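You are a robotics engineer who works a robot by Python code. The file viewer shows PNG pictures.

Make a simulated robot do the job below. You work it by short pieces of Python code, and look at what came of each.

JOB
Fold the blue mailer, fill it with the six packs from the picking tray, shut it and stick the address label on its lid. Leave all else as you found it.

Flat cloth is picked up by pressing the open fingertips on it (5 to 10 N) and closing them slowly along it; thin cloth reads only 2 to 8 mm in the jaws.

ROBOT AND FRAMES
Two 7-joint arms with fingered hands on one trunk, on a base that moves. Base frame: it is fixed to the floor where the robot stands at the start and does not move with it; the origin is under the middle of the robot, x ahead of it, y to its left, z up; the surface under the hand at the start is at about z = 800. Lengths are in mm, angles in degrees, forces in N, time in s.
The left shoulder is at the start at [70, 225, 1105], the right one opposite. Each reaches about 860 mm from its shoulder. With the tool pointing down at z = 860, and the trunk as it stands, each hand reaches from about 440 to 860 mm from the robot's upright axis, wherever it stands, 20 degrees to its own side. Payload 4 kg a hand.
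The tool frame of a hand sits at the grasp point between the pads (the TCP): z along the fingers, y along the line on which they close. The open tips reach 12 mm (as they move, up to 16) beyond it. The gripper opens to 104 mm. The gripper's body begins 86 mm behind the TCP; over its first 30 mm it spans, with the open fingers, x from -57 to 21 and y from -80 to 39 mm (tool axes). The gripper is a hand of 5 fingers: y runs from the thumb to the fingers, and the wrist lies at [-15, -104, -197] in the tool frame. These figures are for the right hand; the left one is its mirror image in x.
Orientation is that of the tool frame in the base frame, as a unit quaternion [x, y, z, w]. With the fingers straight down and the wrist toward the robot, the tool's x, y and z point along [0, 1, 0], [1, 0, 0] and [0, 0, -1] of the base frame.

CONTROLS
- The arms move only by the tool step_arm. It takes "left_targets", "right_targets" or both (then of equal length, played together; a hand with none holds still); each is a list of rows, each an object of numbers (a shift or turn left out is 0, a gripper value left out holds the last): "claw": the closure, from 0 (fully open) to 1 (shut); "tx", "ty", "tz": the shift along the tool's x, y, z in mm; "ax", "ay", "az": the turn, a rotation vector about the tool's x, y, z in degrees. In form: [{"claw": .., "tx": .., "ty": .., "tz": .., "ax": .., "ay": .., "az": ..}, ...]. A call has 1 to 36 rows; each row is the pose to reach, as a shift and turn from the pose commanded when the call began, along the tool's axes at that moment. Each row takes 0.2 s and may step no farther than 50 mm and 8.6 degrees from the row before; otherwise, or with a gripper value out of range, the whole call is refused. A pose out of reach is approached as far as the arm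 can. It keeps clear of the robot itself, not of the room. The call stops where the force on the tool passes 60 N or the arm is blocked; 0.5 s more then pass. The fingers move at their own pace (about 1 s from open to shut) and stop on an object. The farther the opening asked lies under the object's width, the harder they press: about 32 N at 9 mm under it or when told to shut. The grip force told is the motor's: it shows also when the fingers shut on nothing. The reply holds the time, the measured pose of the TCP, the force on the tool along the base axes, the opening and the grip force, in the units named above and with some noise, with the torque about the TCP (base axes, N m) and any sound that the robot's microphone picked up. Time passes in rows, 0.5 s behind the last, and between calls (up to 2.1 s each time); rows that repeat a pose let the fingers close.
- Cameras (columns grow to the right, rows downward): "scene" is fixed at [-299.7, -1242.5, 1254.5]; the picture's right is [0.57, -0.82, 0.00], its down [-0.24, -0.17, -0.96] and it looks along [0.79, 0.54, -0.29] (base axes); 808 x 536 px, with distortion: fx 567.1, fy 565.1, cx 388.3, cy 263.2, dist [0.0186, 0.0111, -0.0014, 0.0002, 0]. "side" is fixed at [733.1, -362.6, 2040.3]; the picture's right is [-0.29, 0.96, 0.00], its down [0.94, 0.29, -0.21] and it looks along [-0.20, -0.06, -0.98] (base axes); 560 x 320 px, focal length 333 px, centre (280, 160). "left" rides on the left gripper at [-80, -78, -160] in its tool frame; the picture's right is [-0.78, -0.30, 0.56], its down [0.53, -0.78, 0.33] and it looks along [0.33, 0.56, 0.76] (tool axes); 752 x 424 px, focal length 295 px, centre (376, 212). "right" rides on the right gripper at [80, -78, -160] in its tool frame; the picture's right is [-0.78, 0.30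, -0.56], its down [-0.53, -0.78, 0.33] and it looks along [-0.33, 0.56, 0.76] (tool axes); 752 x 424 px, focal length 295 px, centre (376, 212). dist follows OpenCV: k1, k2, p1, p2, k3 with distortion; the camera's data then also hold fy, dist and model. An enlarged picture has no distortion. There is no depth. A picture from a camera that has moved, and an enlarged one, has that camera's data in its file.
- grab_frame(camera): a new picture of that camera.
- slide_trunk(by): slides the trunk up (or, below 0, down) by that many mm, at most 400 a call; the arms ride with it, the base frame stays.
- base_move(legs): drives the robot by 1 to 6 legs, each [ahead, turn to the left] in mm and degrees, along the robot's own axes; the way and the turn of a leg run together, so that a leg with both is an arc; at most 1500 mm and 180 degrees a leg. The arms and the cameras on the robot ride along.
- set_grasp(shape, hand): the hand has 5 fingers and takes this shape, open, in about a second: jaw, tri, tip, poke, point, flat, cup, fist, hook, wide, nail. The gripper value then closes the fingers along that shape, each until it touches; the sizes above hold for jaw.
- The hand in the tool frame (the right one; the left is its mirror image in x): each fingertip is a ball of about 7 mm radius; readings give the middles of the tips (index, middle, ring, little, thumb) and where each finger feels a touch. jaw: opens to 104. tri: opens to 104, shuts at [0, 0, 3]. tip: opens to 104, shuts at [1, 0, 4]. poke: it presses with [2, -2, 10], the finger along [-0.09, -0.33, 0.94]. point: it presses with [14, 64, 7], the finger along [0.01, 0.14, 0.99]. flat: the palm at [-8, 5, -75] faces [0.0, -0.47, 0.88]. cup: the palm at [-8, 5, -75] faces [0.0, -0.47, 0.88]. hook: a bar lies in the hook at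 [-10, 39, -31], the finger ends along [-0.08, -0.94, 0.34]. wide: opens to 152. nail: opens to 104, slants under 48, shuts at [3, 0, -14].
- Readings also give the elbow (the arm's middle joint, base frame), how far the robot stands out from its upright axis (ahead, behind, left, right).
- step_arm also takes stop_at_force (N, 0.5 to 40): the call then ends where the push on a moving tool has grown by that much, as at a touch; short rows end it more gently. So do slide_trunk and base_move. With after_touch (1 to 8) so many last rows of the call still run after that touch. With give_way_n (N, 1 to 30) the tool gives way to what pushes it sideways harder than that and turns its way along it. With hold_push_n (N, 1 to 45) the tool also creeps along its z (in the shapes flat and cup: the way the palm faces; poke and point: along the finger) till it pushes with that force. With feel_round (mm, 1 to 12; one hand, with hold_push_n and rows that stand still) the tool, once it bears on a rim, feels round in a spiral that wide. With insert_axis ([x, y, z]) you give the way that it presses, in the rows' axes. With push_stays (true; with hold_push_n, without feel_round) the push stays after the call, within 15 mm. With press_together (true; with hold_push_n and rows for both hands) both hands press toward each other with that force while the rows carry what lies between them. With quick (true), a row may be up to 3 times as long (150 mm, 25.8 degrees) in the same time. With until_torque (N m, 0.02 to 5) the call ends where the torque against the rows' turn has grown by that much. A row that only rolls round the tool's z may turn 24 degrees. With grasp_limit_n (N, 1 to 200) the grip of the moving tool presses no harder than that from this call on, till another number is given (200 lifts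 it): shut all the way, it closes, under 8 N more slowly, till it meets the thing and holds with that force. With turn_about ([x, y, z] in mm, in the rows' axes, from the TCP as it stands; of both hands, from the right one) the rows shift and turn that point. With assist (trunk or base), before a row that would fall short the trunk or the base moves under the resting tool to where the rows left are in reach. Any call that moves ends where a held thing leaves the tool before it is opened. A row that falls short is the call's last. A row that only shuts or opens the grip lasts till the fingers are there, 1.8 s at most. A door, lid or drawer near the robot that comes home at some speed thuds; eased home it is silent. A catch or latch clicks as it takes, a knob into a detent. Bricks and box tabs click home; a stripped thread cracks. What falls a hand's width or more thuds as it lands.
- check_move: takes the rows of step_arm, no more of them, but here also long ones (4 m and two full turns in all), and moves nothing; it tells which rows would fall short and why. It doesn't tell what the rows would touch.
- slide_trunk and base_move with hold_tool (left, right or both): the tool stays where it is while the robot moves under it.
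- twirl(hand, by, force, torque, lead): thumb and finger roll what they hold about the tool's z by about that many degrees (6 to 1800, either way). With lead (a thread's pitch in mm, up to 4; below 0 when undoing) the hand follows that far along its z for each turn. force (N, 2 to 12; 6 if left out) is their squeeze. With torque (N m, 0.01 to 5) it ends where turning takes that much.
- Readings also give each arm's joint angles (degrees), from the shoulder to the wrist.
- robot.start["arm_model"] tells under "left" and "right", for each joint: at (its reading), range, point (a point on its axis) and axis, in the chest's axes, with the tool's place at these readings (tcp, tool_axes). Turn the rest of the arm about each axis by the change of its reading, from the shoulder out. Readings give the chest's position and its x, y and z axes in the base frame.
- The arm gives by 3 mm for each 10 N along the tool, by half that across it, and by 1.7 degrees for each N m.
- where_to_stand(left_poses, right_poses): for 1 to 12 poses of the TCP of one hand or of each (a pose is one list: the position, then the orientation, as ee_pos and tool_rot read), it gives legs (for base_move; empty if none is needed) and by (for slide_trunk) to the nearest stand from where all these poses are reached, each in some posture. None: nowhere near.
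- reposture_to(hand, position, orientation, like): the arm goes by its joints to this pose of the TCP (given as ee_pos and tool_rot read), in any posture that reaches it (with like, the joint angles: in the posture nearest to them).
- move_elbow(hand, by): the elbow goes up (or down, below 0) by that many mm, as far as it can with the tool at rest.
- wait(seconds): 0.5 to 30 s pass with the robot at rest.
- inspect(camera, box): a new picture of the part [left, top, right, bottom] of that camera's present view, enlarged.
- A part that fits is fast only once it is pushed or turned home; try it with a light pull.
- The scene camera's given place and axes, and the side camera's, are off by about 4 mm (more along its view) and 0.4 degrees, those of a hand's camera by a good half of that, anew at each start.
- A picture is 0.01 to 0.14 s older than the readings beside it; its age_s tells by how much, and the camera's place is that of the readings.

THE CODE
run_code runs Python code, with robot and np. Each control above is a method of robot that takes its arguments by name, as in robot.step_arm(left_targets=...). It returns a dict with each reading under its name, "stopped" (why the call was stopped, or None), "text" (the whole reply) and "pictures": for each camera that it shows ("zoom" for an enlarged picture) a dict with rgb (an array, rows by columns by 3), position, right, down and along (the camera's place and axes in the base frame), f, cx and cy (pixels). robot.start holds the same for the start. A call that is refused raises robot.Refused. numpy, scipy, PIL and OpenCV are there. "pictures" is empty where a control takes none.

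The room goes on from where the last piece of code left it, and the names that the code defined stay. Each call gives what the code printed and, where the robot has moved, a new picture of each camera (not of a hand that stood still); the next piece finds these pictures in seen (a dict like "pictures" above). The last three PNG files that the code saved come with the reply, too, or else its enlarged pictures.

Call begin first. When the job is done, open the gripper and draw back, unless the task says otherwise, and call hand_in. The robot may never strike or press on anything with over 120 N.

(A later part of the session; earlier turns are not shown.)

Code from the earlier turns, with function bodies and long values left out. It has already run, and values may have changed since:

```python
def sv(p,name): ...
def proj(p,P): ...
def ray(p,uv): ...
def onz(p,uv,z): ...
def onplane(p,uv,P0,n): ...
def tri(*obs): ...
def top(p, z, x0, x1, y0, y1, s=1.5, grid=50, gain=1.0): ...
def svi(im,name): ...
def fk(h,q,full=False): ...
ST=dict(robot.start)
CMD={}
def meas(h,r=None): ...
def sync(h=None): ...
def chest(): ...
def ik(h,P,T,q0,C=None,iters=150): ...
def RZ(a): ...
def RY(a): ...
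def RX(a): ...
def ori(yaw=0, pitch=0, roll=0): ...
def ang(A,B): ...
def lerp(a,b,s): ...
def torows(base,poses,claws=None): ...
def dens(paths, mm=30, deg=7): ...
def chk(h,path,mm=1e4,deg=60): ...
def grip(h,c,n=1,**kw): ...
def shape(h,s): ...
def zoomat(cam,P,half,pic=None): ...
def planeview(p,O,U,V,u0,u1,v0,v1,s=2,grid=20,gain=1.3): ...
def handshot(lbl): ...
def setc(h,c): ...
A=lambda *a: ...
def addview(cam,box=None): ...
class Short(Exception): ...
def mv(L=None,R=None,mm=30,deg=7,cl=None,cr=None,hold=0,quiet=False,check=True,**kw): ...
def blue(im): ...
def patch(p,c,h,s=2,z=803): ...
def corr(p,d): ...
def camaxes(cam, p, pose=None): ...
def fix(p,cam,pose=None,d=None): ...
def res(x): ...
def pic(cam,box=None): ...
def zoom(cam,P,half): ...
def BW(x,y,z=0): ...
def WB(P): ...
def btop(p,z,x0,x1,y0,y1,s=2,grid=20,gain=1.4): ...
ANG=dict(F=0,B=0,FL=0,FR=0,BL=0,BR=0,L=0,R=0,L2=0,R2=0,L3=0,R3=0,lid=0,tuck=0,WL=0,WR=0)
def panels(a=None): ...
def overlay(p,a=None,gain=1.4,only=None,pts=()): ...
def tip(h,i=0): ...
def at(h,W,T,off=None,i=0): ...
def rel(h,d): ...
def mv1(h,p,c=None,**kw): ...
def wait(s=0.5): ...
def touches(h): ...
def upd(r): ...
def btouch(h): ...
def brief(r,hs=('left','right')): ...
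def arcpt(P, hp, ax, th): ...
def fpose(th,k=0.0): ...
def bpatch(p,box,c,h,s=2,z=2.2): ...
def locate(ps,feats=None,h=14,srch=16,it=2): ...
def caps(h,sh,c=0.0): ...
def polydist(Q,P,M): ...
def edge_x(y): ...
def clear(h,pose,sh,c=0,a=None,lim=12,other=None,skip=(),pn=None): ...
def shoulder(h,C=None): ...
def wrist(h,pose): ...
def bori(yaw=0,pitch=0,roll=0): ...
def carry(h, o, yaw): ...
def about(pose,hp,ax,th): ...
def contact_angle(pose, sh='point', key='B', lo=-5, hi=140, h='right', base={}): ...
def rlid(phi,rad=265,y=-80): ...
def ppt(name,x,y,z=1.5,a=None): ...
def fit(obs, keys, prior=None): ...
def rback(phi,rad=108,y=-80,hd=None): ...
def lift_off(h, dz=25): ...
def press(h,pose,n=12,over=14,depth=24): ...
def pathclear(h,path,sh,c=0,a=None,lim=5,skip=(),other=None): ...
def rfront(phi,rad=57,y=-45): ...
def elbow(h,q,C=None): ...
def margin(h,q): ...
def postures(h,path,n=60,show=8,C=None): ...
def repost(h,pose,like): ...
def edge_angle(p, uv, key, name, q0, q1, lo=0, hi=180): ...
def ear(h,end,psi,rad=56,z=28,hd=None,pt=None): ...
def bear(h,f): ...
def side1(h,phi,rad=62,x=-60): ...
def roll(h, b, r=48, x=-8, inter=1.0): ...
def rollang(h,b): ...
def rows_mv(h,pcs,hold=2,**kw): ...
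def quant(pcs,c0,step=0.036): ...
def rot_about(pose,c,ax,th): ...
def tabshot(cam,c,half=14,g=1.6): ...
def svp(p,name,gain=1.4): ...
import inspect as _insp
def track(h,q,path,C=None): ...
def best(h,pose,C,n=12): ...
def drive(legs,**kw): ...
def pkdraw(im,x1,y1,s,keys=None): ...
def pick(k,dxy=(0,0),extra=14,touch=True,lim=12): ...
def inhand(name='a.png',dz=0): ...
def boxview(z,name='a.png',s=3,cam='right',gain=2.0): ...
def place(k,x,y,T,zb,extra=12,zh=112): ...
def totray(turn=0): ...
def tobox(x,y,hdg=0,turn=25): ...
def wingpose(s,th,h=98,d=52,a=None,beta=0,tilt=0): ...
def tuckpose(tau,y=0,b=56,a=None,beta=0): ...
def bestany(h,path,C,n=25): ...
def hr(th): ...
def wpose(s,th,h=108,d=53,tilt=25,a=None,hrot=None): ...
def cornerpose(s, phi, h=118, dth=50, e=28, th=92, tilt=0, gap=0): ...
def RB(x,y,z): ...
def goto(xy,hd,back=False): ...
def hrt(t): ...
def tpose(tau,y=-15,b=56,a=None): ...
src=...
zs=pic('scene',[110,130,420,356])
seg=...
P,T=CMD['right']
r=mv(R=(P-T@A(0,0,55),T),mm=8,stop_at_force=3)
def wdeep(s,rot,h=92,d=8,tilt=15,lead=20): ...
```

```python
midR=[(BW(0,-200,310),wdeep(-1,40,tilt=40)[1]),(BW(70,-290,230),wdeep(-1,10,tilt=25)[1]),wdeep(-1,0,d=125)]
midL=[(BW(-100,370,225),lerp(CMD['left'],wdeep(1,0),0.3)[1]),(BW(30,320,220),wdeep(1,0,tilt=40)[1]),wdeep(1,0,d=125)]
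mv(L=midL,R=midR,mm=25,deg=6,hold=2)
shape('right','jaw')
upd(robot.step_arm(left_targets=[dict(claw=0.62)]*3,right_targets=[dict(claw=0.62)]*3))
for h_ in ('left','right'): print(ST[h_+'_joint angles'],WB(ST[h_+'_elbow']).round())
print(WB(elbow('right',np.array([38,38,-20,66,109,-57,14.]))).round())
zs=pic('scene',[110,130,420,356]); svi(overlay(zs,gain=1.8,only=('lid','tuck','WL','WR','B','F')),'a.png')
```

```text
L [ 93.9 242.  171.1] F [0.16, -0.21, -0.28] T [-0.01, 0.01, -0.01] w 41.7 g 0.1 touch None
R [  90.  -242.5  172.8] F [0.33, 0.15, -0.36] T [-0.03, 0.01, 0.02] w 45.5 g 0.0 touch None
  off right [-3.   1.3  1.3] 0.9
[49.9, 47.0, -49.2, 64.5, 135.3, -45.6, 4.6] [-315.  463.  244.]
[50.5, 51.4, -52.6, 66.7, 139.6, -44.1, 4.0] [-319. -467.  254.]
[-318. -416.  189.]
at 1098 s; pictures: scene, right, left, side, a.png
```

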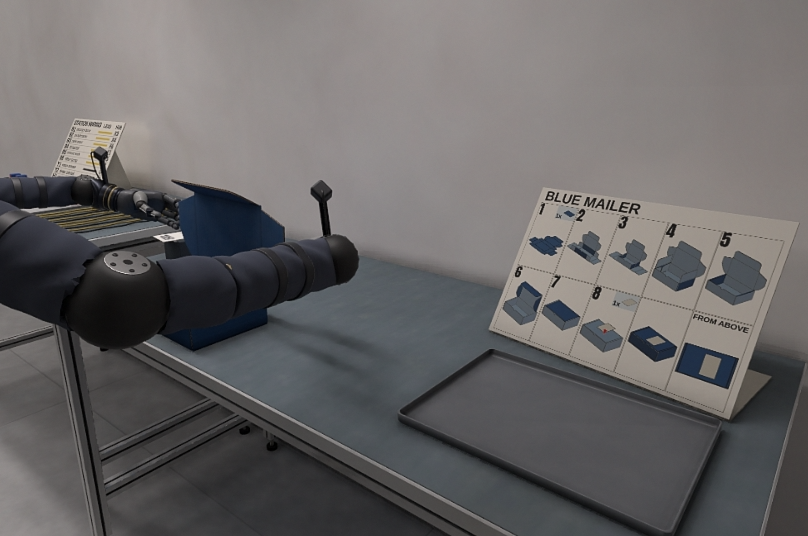

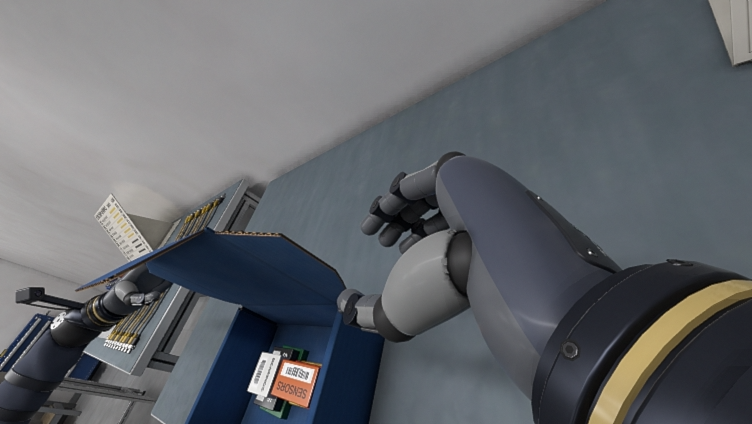

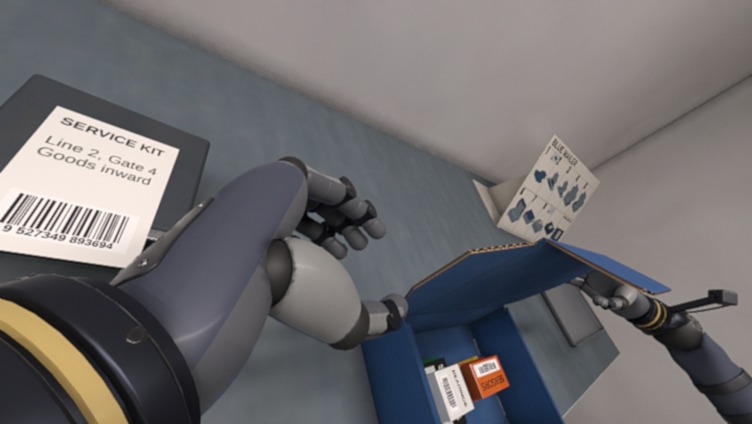

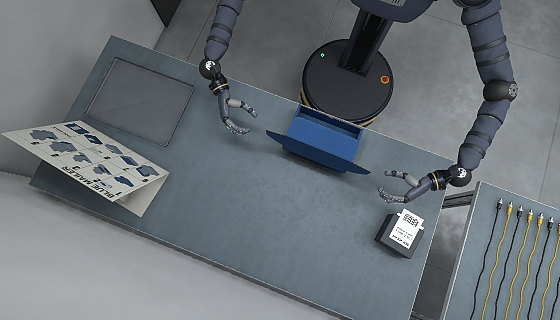

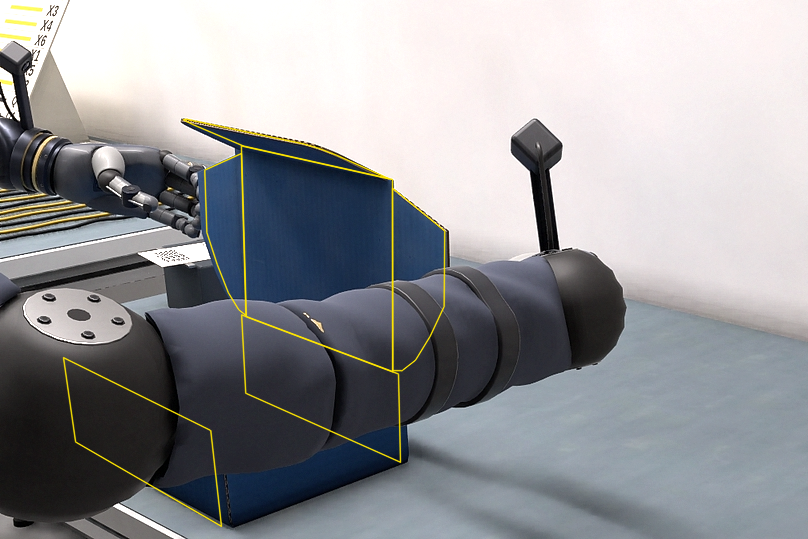

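```python
for h_ in ('left','right'):
    upd(robot.move_elbow(hand=h_,by=-70)); sync(h_); print(ST[h_+'_joint angles'],WB(ST[h_+'_elbow']).round())
zr=zoom('right',BW(80,-130,150),110); svi(overlay(zr,gain=1.8,only=('lid','tuck','WL','WR','B','F')),'a.png')
zl=zoom('left',BW(80,130,150),110); svi(overlay(zl,gain=1.8,only=('lid','tuck','WL','WR','B','F')),'b.png')
zd=pic('side',[255,95,385,185]); svi(overlay(zd,gain=1.5,only=('lid','tuck','WL','WR','B','F')),'c.png')
```

```text
[38.7, 32.7, -13.7, 64.4, 101.4, -61.4, 15.2] [-312.  405.  177.]
[38.2, 38.7, -18.8, 66.0, 108.2, -58.5, 15.1] [-319. -420.  192.]
at 1101 s; pictures: scene, side, a.png, b.png, c.png
```

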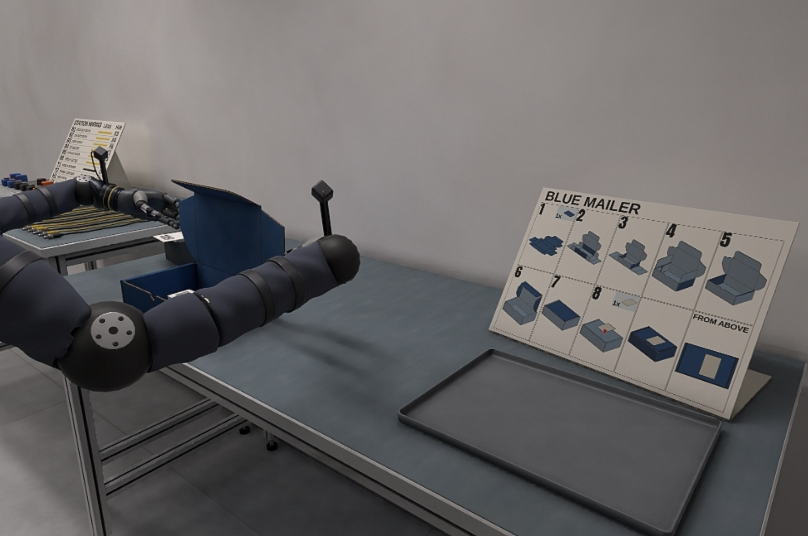

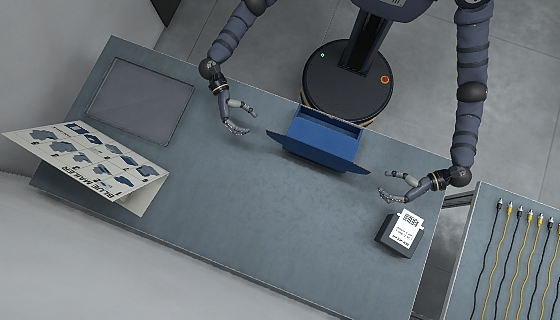

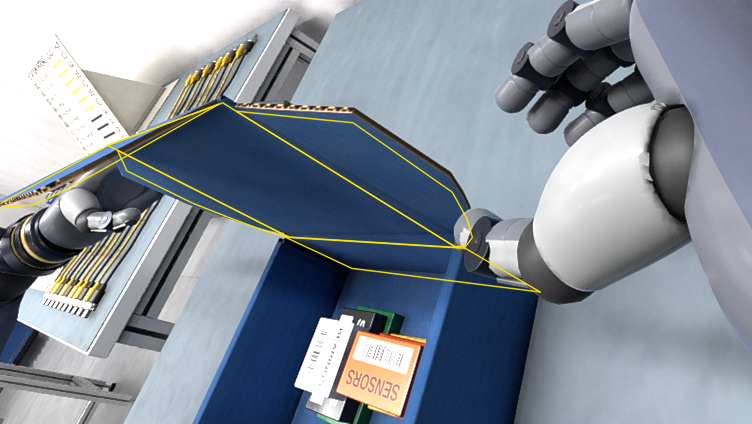

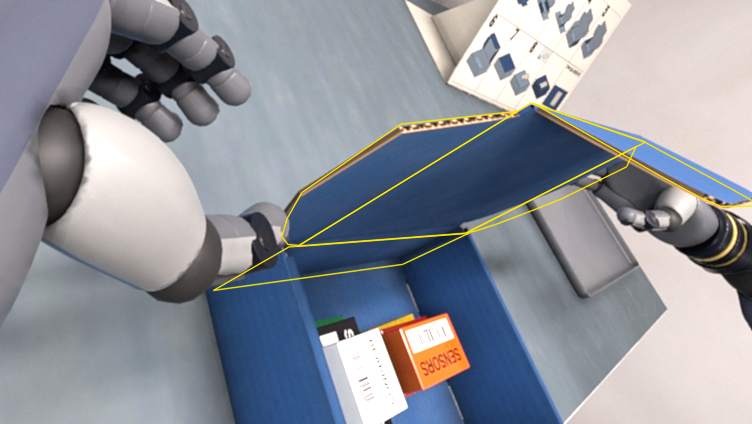

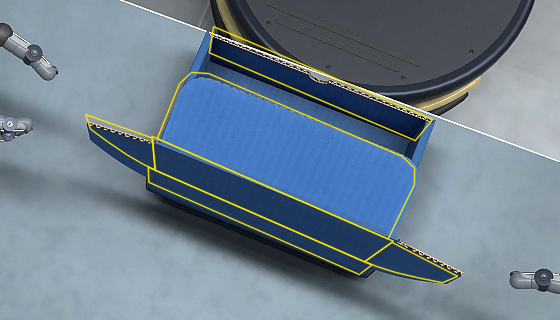

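```python
obs=[(zr,'WR',(288,-182.5,1.5),(355,110)),(zr,'WR',(228,-182.5,1.5),(452,175)),(zr,'lid',(319,-115,1.5),(224,99)),(zl,'WL',(288,182.5,1.5),(402,129)),(zl,'WL',(228,182.5,1.5),(301,194)),(zl,'lid',(319,115,1.5),(531,107)),
(zd,'WR',(288,-182.5,1.5),(86,122)),(zd,'WL',(288,182.5,1.5),(463,275)),(zd,'F',(-159,-123,1.5),(211,33)),(zd,'F',(-159,123,1.5),(433,121)),(zs,'base',(-83,-127,0),(228,527)),(zs,'base',(83,-127,0),(407,461)),(zs,'WR',(288,-182.5,1.5),(449,231))]
fit(obs,['x','y','yaw','lid'])
def both(f,seq): return dict(L=[f(1,x) for x in seq],R=[f(-1,x) for x in seq])
D=dens({'left':[wdeep(1,0,d=125)]+[wdeep(1,r_) for r_ in (0,20,45,70)],'right':[wdeep(-1,0,d=125)]+[wdeep(-1,r_) for r_ in (0,20,45,70)]},30,7)
print(robot.check_move(left_targets=torows(CMD['left'],D['left']),right_targets=torows(CMD['right'],D['right']))['text'])
```

```text
{'x': 364.5, 'y': -308.5, 'yaw': -6.1, 'lid': -0.4} res mm [1.  1.5 1.4 1.5 2.  1.4 0.7 0.4 1.4 1.8 2.1 1.4 2.7]
every row is in reach
left fingertips at the last pose, as now bent (base frame): [[476.0, -173.0, 975.0], [471.0, -171.0, 959.0], [463.0, -167.0, 945.0], [449.0, -158.0, 934.0], [449.0, -220.0, 971.0]]
right fingertips at the last pose, as now bent (base frame): [[446.0, -464.0, 977.0], [441.0, -465.0, 961.0], [433.0, -467.0, 947.0], [417.0, -474.0, 935.0], [431.0, -411.0, 973.0]]
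at 1101 s; pictures: scene, side
```

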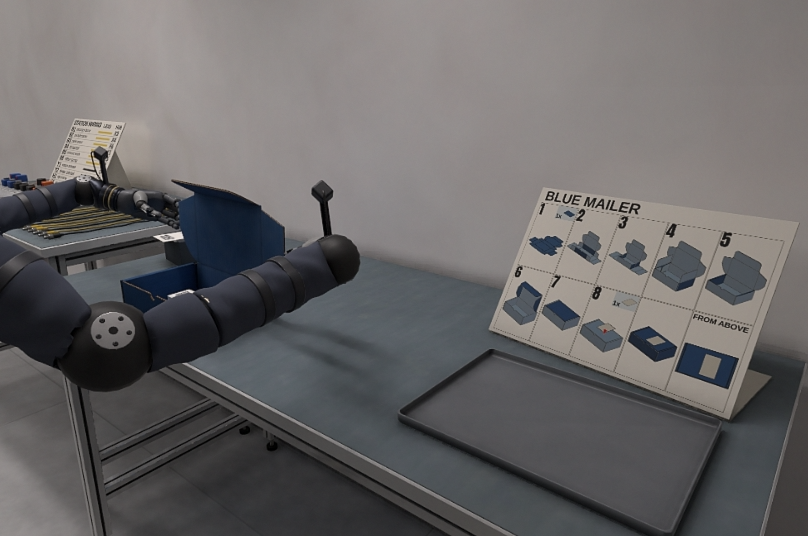

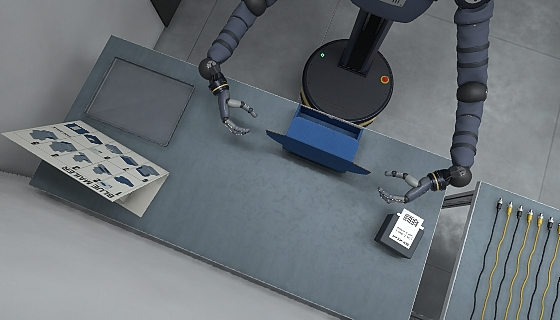

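```python
mv(L=wdeep(1,0,d=90),R=wdeep(-1,0,d=90),mm=10,hold=1,quiet=True)
r=mv(L=wdeep(1,0),R=wdeep(-1,0),mm=5,hold=1,stop_at_force=2.5)
if r['stopped']: raise Short('touch')
cs=(0.7,0.78,0.86,0.93,1.0,1.0,1.0)
r=upd(robot.step_arm(left_targets=[dict(claw=c) for c in cs],right_targets=[dict(claw=c) for c in cs],grasp_limit_n=15)); brief(r)
for seg in ((5,10,15,20),(25,30,35,40)):
    mv(**both(wdeep,seg),mm=5,deg=3,hold=2)
zd=pic('side',[235,75,405,195]); svi(overlay(zd,{'WL':20,'WR':20},gain=1.5,only=('lid','tuck','WL','WR','B','F')),'a.png')
```

```text
L [ 90.8 126.4 171.1] F [-0.2, -0.7, -0.4] T [-0.03, -0.01, 0.0] w 40.0 g 0.0 touch None
R [  92.9 -128.3  172.8] F [-0.1, 0.5, 0.3] T [0.0, 0.02, -0.03] w 40.0 g 0.0 touch None
  off right [ 1.3 -2.   1.2] 0.3
L [ 90.4 126.7 169.6] F [0.32, -0.21, 0.04] T [0.0, -0.08, 0.03] w 6.0 g 15.1 touch [[93.2, 121.9, 174.3], [91.6, 126.6, 159.8], [90.4, 133.4, 143.1], [89.4, 150.2, 131.1], [91.2, 126.0, 168.8]]
R [  93.2 -128.4  172.3] F [0.15, 0.17, 0.02] T [-0.03, -0.11, -0.01] w 5.2 g 14.8 touch [[95.5, -124.2, 177.2], [94.0, -128.0, 161.2], [92.9, -134.7, 146.3], [91.7, -151.0, 133.0], [92.1, -127.5, 173.1]]
L [ 89.  127.8 170. ] F [-0.08, 0.22, 0.01] T [0.02, -0.09, -0.12] w 4.1 g 15.0 touch [[94.2, 124.2, 174.3], [90.5, 129.1, 160.5], [85.8, 136.0, 144.5], [82.4, 151.4, 132.9], [89.3, 126.0, 169.5]]
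R [  92.2 -126.9  172.3] F [0.19, -0.15, -0.07] T [-0.05, -0.08, 0.08] w 4.9 g 14.7 touch [[95.5, -124.3, 179.3], [92.6, -128.0, 161.0], [88.4, -133.5, 147.0], [84.0, -149.0, 136.7], [91.7, -124.2, 172.0]]
  off left [-1.   1.7 -1.7] 0.8
L [ 86.8 126.2 169.9] F [0.32, -0.11, 0.22] T [0.14, -0.04, -0.16] w 3.8 g 14.6 touch [[91.7, 125.7, 175.4], [87.3, 127.2, 159.6], [81.4, 133.6, 144.1], [72.2, 146.4, 134.0], [88.6, 123.9, 168.9]]
R [  87.7 -126.2  171.8] F [0.08, -0.02, -0.14] T [-0.15, -0.07, 0.21] w 3.9 g 14.6 touch [[91.9, -125.0, 177.2], [86.7, -128.1, 161.1], [81.1, -132.2, 146.9], [73.3, -146.6, 134.8], [87.9, -122.4, 170.9]]
at 1114 s; pictures: scene, right, left, side, a.png
```

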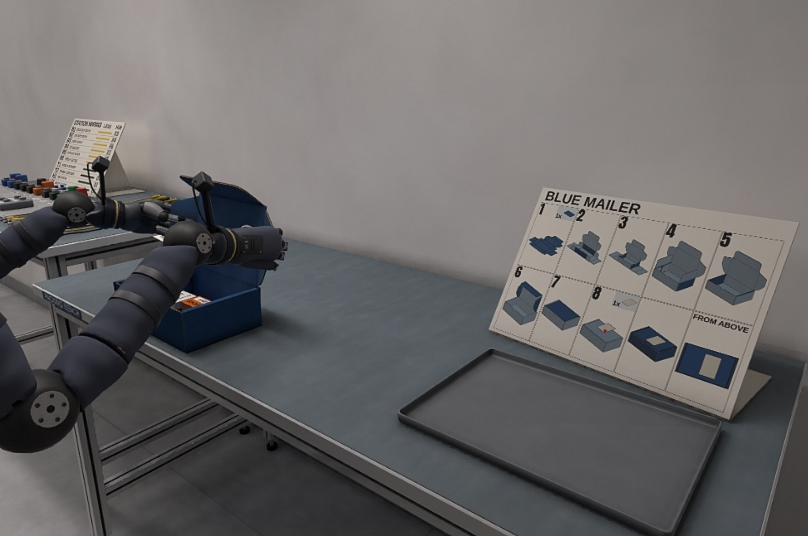

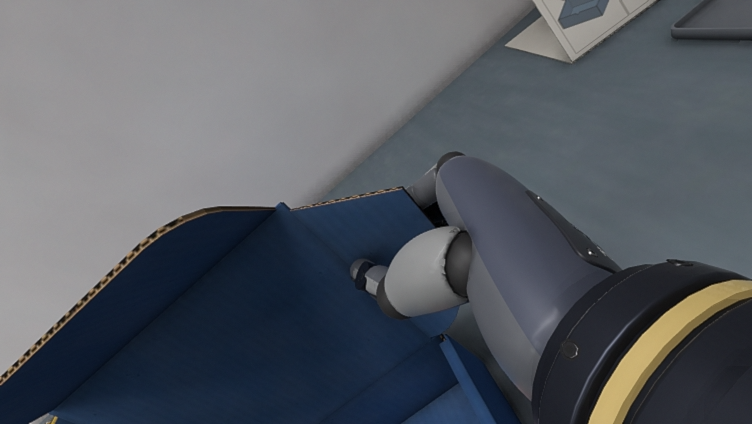

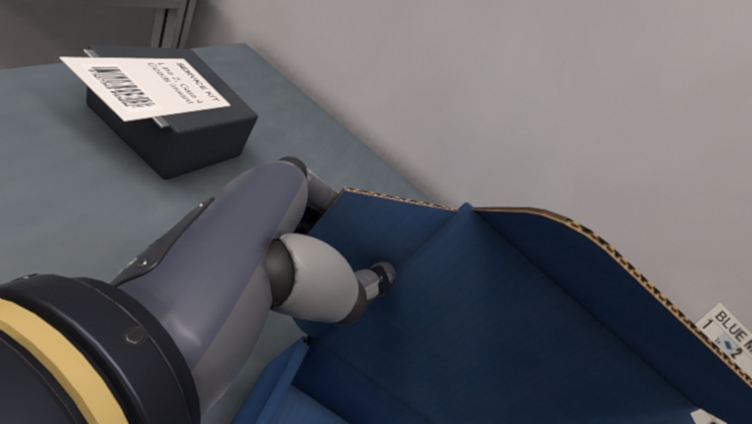

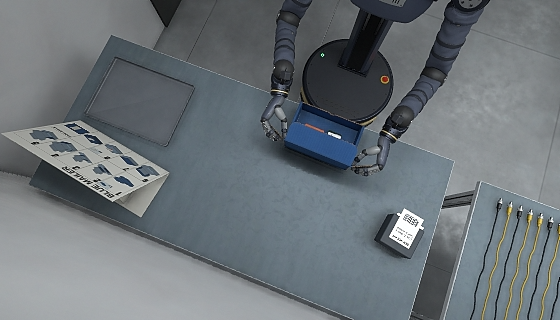

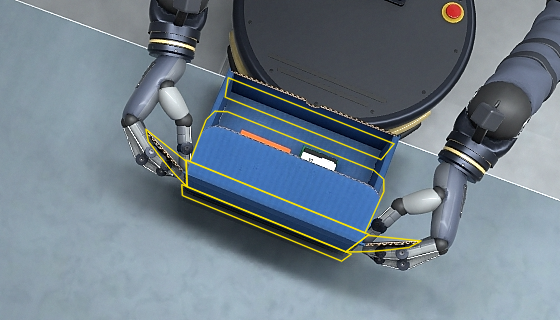

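```python
def wdeep2(s,rot): return wpose(s,max(0,rot-10),92,9,15,hrot=rot)
for seg in ((44,48,52),(55,58,62)):
    mv(**both(wdeep2,seg),mm=5,deg=3,hold=2)
for h_ in ('left','right'): print(ST[h_+'_joint angles'],WB(ST[h_+'_elbow']).round())
zd=pic('side',[235,75,405,195]); svi(overlay(zd,{'WL':55,'WR':55},gain=1.5,only=('lid','tuck','WL','WR','B','F')),'a.png')
D=dens({'left':[wdeep2(1,r_) for r_ in (70,76,82)],'right':[wdeep2(-1,r_) for r_ in (70,76,82)]},30,3)
print(len(D['left']),robot.check_move(left_targets=torows(CMD['left'],D['left']),right_targets=torows(CMD['right'],D['right']))['text'])
```

```text
L [ 80.6 125.1 172.3] F [0.2, 0.87, -1.27] T [0.23, -0.1, -0.15] w 3.8 g 15.3 touch [[84.4, 124.5, 177.7], [81.0, 126.7, 162.1], [73.8, 130.9, 146.6], [62.4, 142.6, 136.0], [81.7, 122.6, 171.1]]
R [  83.4 -126.3  172.5] F [-0.15, -0.3, 0.89] T [-0.23, -0.08, 0.15] w 3.4 g 14.8 touch [[87.5, -124.8, 177.9], [82.4, -127.9, 161.7], [76.5, -131.9, 147.8], [64.6, -142.8, 135.5], [84.7, -122.7, 172.2]]
  off right [ 0.4 -2.5  0.4] 0.1
L [ 80.6 122.6 171.2] F [-0.05, 2.06, 0.29] T [0.24, -0.05, -0.16] w 3.8 g 14.5 touch [[85.3, 122.9, 176.2], [80.3, 123.9, 160.3], [73.1, 127.0, 145.3], [59.6, 138.5, 134.1], [82.6, 120.3, 170.6]]
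R [  80.6 -123.7  173.2] F [0.13, -1.83, 1.85] T [-0.28, 0.0, 0.15] w 3.4 g 15.1 touch [[84.6, -124.4, 177.8], [78.8, -125.5, 162.7], [73.4, -128.2, 145.8], [59.6, -138.5, 137.6], [82.2, -120.3, 172.2]]
[18.6, 5.4, -25.0, 106.7, -31.7, -60.1, 119.8] [-379.  259.   76.]
[19.3, 8.3, -23.9, 107.0, -27.7, -59.2, 118.9] [-385. -249.   81.]
7 every row is in reach
left fingertips at the last pose, as now bent (base frame): [[462.0, -192.0, 976.0], [457.0, -191.0, 960.0], [449.0, -190.0, 946.0], [433.0, -184.0, 935.0], [456.0, -204.0, 972.0]]
right fingertips at the last pose, as now bent (base frame): [[438.0, -442.0, 978.0], [432.0, -443.0, 962.0], [424.0, -442.0, 946.0], [408.0, -444.0, 936.0], [434.0, -429.0, 974.0]]
at 1118 s; pictures: scene, right, left, side, a.png
```

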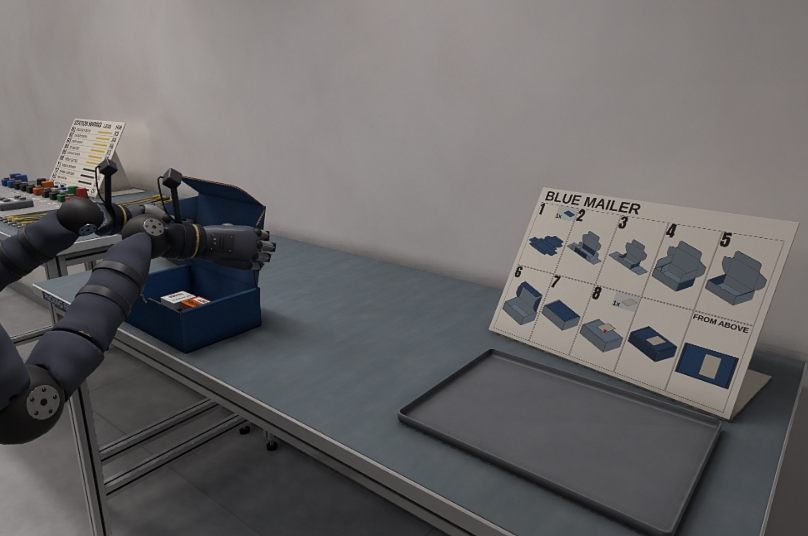

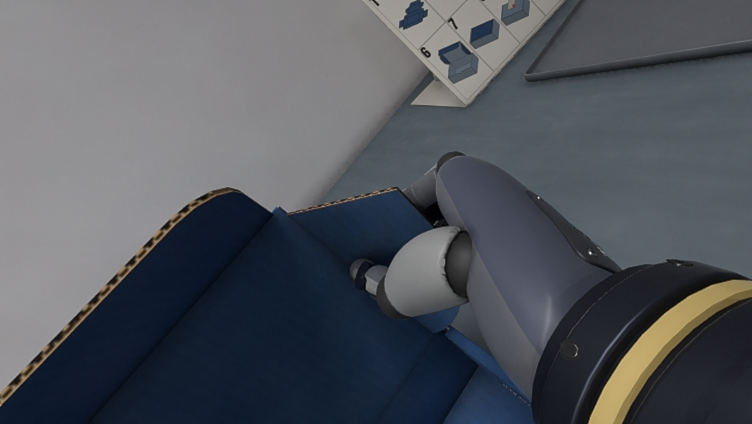

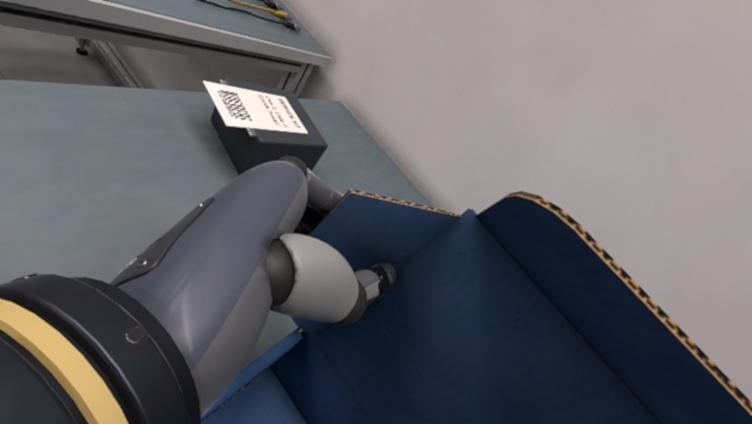

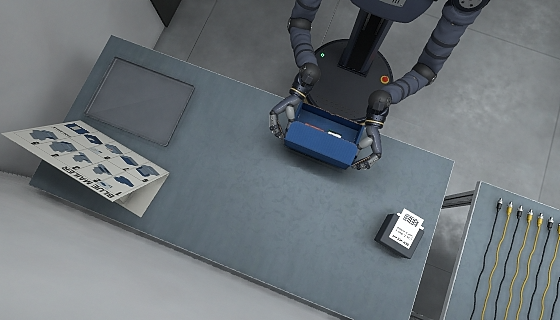

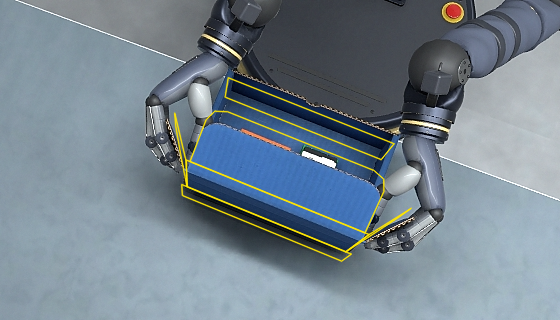

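```python
mv(**both(wdeep2,(66,70,74)),mm=5,deg=3,hold=2)
mv(L=[wdeep2(1,r_) for r_ in (68,60,52)],mm=5,deg=4,hold=2)
D=dens({'right':[wdeep2(-1,r_) for r_ in (77,80,83,86,89,92,95,98,101,104)]},30,3.2)
print(len(D['right']),robot.check_move(right_targets=torows(CMD['right'],D['right']))['text'])
for h_ in ('left','right'): print(ST[h_+'_joint angles'],WB(ST[h_+'_elbow']).round())
zd=pic('side',[235,75,405,195]); svi(overlay(zd,{'WL':50,'WR':68},gain=1.5,only=('WL','WR','F')),'a.png')
```

```text
L [ 78.8 120.9 171.4] F [-0.12, 0.53, -0.04] T [0.23, -0.02, -0.16] w 4.4 g 14.8 touch [[83.3, 121.2, 176.7], [76.6, 122.0, 161.2], [69.5, 123.7, 146.0], [54.7, 132.2, 134.6], [80.7, 118.4, 170.3]]
R [  81.  -121.9  172.7] F [-1.11, -0.14, 1.38] T [-0.24, 0.06, 0.14] w 3.5 g 15.1 touch [[84.9, -121.2, 177.5], [79.4, -123.0, 162.9], [72.3, -125.7, 146.3], [57.8, -132.5, 135.6], [82.7, -119.2, 171.7]]
L [ 82.2 125.9 170.2] F [0.06, -2.75, 0.12] T [0.01, -0.04, -0.04] w 4.7 g 15.1 touch [[86.4, 126.0, 176.4], [81.0, 127.6, 160.1], [74.9, 131.3, 144.8], [63.5, 142.4, 133.2], [83.5, 123.7, 171.3]]
  off left [-0.3  2.2 -1.9] 0.5
10 every row is in reach
right fingertips at the last pose, as now bent (base frame): [[435.0, -439.0, 978.0], [429.0, -438.0, 962.0], [423.0, -435.0, 947.0], [407.0, -430.0, 936.0], [437.0, -426.0, 974.0]]
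[24.6, 22.0, -34.1, 107.5, -16.8, -56.5, 128.2] [-357.  350.  110.]
[24.6, 8.2, -34.0, 103.0, -39.8, -73.4, 133.3] [-357. -248.   92.]
at 1122 s; pictures: scene, right, left, side, a.png
```

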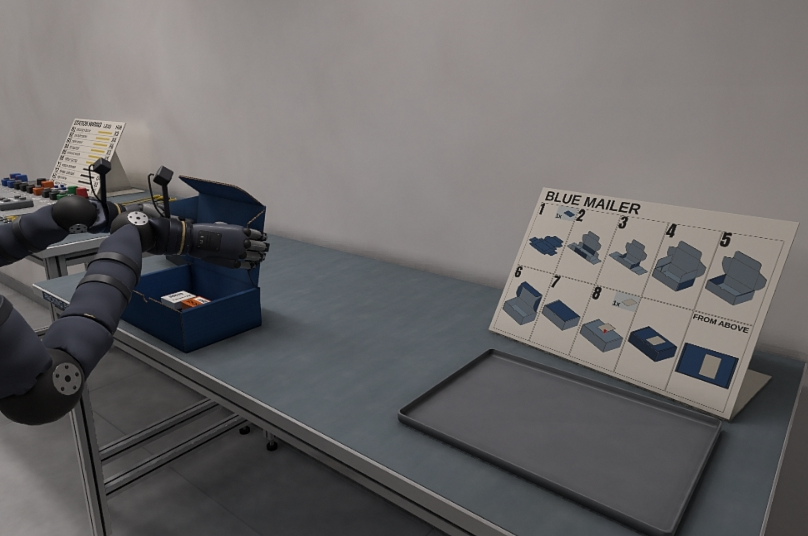

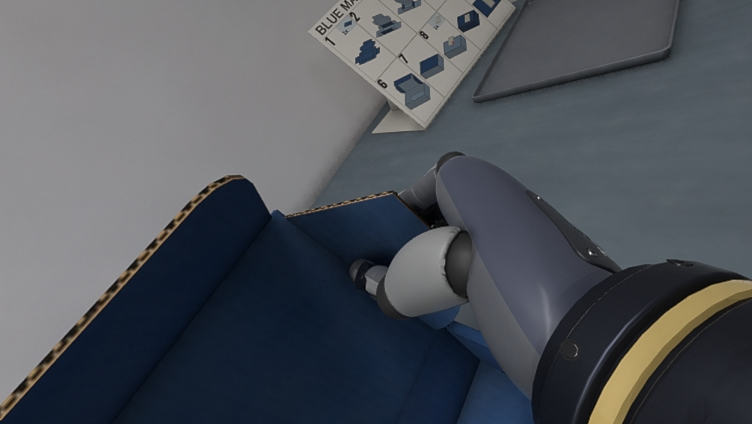

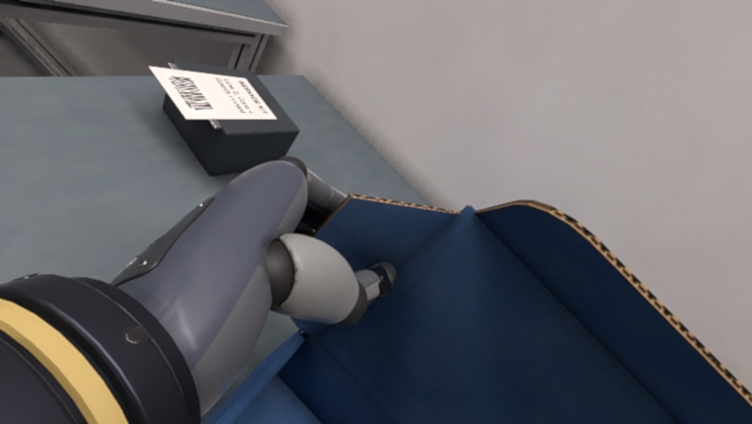

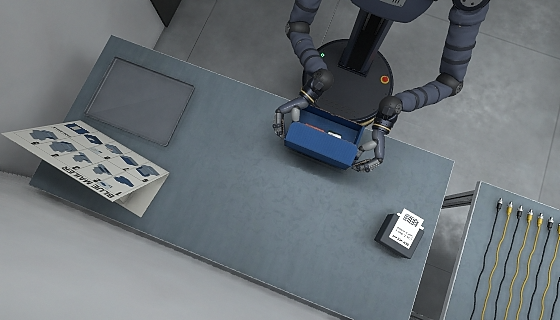

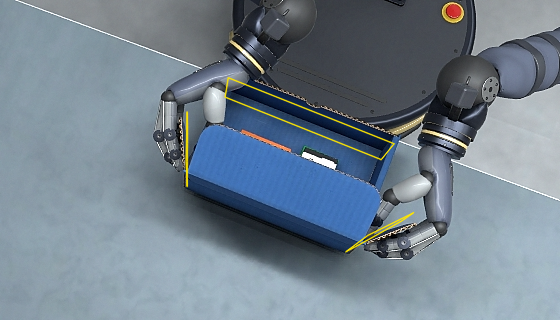

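```python
for seg in ((78,82,86),(90,94,98)):
    mv(R=[wdeep2(-1,r_) for r_ in seg],mm=5,deg=3,hold=2)
zd=pic('side',[235,75,405,195]); svi(overlay(zd,{'WL':50,'WR':88},gain=1.5,only=('WL','WR','F')),'a.png')
svp(pic('right'),'b.png',2.0)
print(ST['right_joint angles'],WB(ST['right_elbow']).round())
mv(R=[wdeep2(-1,r_) for r_ in (92,85,78,72)],mm=5,deg=4,hold=2)
```

```text
R [  80.  -118.3  173. ] F [-0.13, 1.79, 0.63] T [-0.24, 0.01, 0.2] w 3.5 g 14.5 touch [[83.1, -117.3, 178.4], [77.9, -119.5, 162.3], [71.6, -120.1, 147.4], [55.3, -124.7, 136.3], [82.5, -115.3, 172.3]]
R [  78.7 -116.   173.5] F [-0.31, 2.49, 1.17] T [-0.28, 0.03, 0.17] w 4.3 g 15.2 touch [[82.2, -116.3, 178.6], [77.0, -116.4, 162.6], [69.5, -116.0, 147.2], [53.3, -116.7, 137.3], [80.9, -112.9, 174.0]]
[33.9, -2.0, -41.5, 85.9, -55.5, -96.5, 146.5] [-308. -189.  115.]
R [  81.6 -120.2  171.7] F [0.39, 3.6, 1.08] T [-0.16, -0.07, 0.09] w 4.0 g 14.9 touch [[86.5, -119.9, 177.3], [80.2, -121.4, 161.3], [73.3, -123.1, 146.5], [57.9, -128.5, 136.1], [83.2, -118.3, 171.9]]
at 1128 s; pictures: scene, side, a.png, b.png
```

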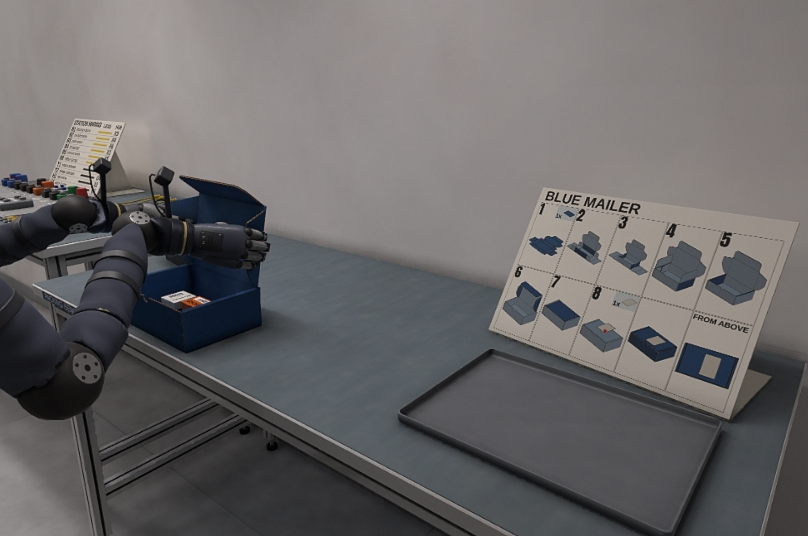

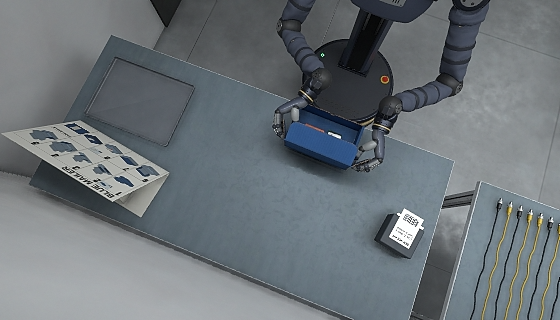

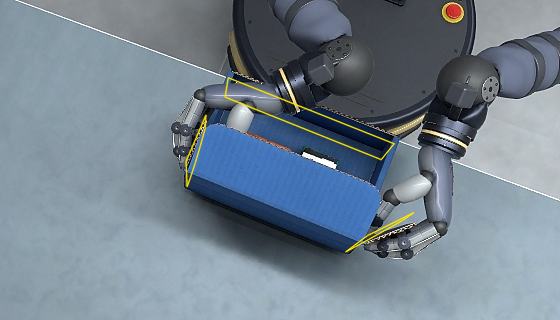

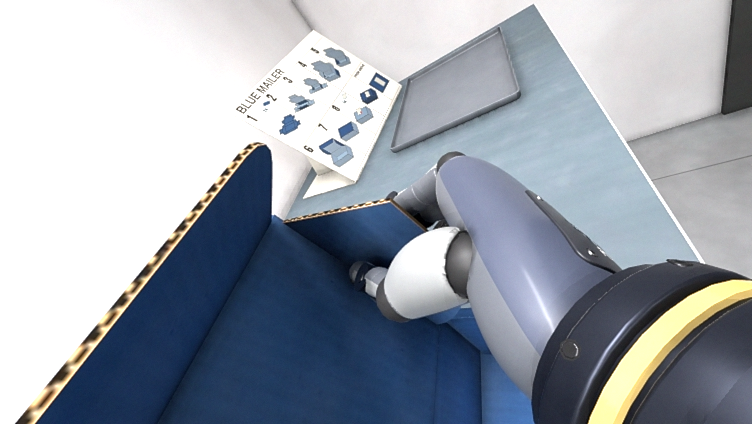

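```python
mv(R=[wdeep2(-1,r_) for r_ in (66,60,54)],mm=5,deg=4,hold=2)
for seg in ((60,68,74,80,86),(90,94,98)):
    mv(L=[wdeep2(1,r_) for r_ in seg],mm=5,deg=3.5,hold=2)
zd=pic('side',[235,75,405,195]); svi(overlay(zd,{'WL':88,'WR':55},gain=1.5,only=('WL','WR','F')),'a.png')
mv(L=[wdeep2(1,r_) for r_ in (92,85,78,72,66,60,56)],mm=5,deg=4,hold=2)
```

```text
R [  83.2 -123.3  173. ] F [-0.1, 4.03, 0.44] T [0.0, -0.09, 0.01] w 3.0 g 15.3 touch [[88.6, -122.2, 177.7], [82.3, -124.7, 162.6], [74.6, -127.7, 146.9], [61.7, -137.3, 136.4], [84.4, -121.3, 172.5]]
L [ 77.2 120.  171.4] F [-1.44, -1.6, 2.96] T [0.22, 0.03, -0.18] w 3.2 g 14.8 touch [[81.4, 120.7, 177.3], [76.0, 122.0, 160.0], [69.8, 122.2, 145.5], [52.5, 126.3, 134.5], [79.8, 118.5, 169.8]]
  off left [-1.8  2.8 -1. ] 0.9
L [ 78.  115.6 172.1] F [-2.04, -3.0, 2.53] T [0.32, 0.05, -0.22] w 3.3 g 14.7 touch [[81.2, 116.7, 177.4], [75.7, 115.8, 159.8], [70.4, 116.8, 145.4], [51.7, 116.9, 134.9], [80.6, 113.4, 170.6]]
L [ 82.2 124.  170.5] F [-0.65, -3.19, 0.35] T [0.03, -0.09, -0.06] w 3.3 g 15.6 touch [[87.7, 123.8, 174.8], [82.2, 125.2, 159.5], [75.5, 128.3, 145.1], [61.6, 137.3, 133.1], [83.0, 122.4, 170.3]]
at 1138 s; pictures: scene, right, left, side, a.png
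```

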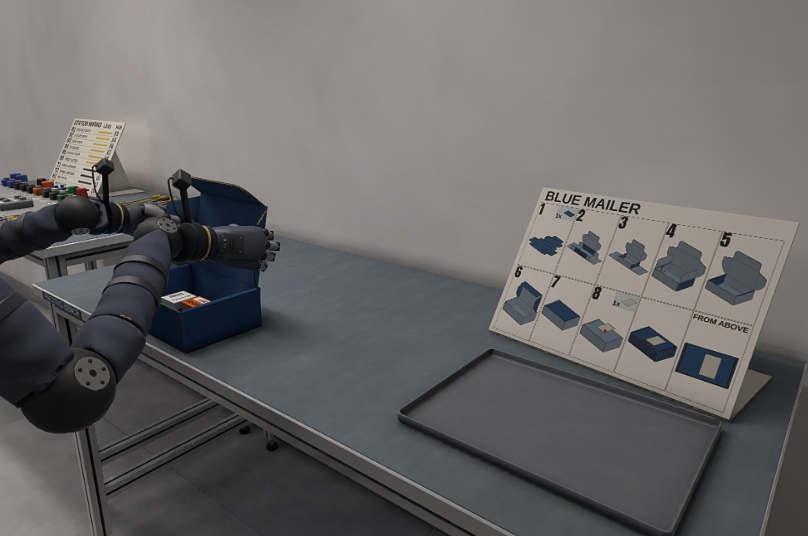

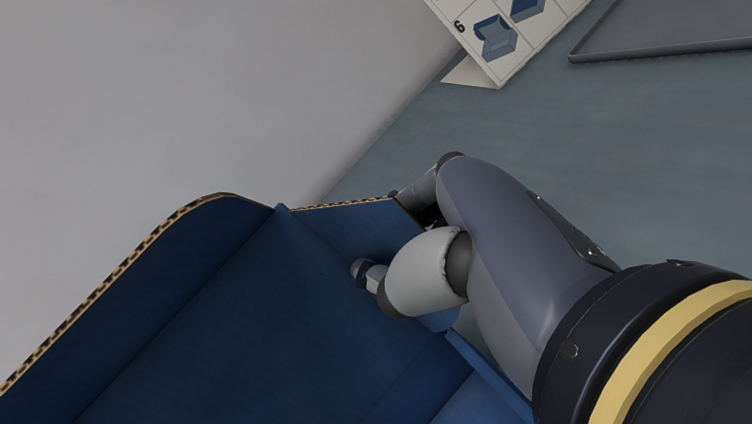

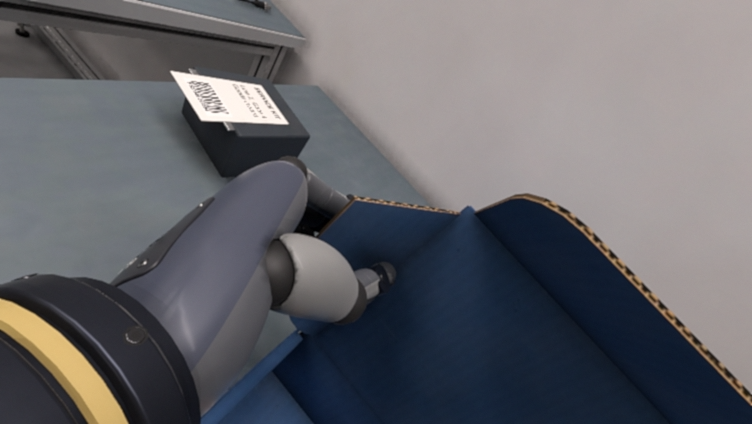

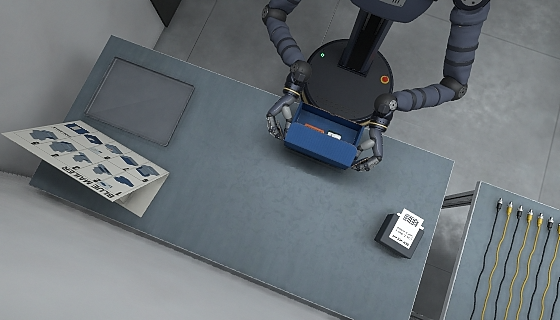

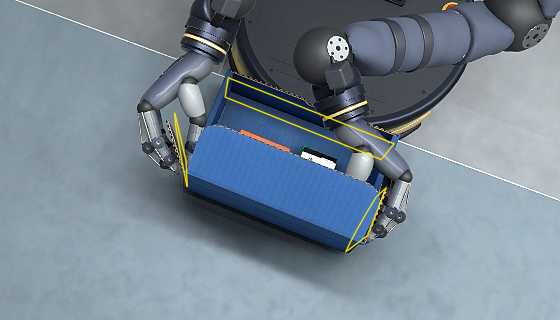

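```python
cs=(0.9,0.82,0.74,0.66,0.62,0.62)
r=upd(robot.step_arm(left_targets=[dict(claw=c) for c in cs],right_targets=[dict(claw=c) for c in cs])); brief(r)
ANG['WL']=ANG['WR']=54
def backoff(h,d): P,T=CMD[h]; return (P-T@A(0,0,d),T)
r=mv(L=backoff('left',85),R=backoff('right',85),mm=6,stop_at_force=2.5)
mv(L=[(BW(10,260,190),wdeep2(1,35)[1])],R=[(BW(10,-260,190),wdeep2(-1,35)[1])],mm=15,deg=5,hold=2)
zr=zoom('right',BW(50,-130,150),130); svi(overlay(zr,gain=1.8,only=('lid','tuck','WL','WR','B','F')),'a.png')
zl=zoom('left',BW(50,130,150),130); svi(overlay(zl,gain=1.8,only=('lid','tuck','WL','WR','B','F')),'b.png')
zd=pic('side',[255,95,385,185]); svi(overlay(zd,gain=1.5,only=('lid','tuck','WL','WR','B','F')),'c.png')
```

```text
L [ 82.9 123.9 170.6] F [-0.25, -0.6, 0.22] T [-0.03, 0.0, -0.01] w 39.3 g 0.0 touch None
R [  83.6 -124.5  172.4] F [0.02, 0.66, 0.2] T [-0.01, -0.01, 0.01] w 40.1 g 0.1 touch None
L [ 14.5 171.4 196.7] F [-0.3, 0.3, -0.7] T [-0.01, 0.01, -0.04] w 39.3 g 0.2 touch None
R [  18.8 -173.2  199.4] F [-0.5, 0.1, -0.1] T [-0.02, 0.0, -0.03] w 40.1 g 0.1 touch None
  off left [-0.8  2.5 -1.6] 0.5
L [  9.5 262.2 189.3] F [0.06, -0.17, -0.01] T [0.01, 0.02, -0.03] w 39.3 g 0.1 touch None
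R [  10.  -261.2  189.3] F [0.23, 0.19, 0.15] T [-0.02, 0.0, 0.01] w 40.4 g 0.1 touch None
at 1147 s; pictures: scene, right, left, side, a.png, b.png, c.png
```

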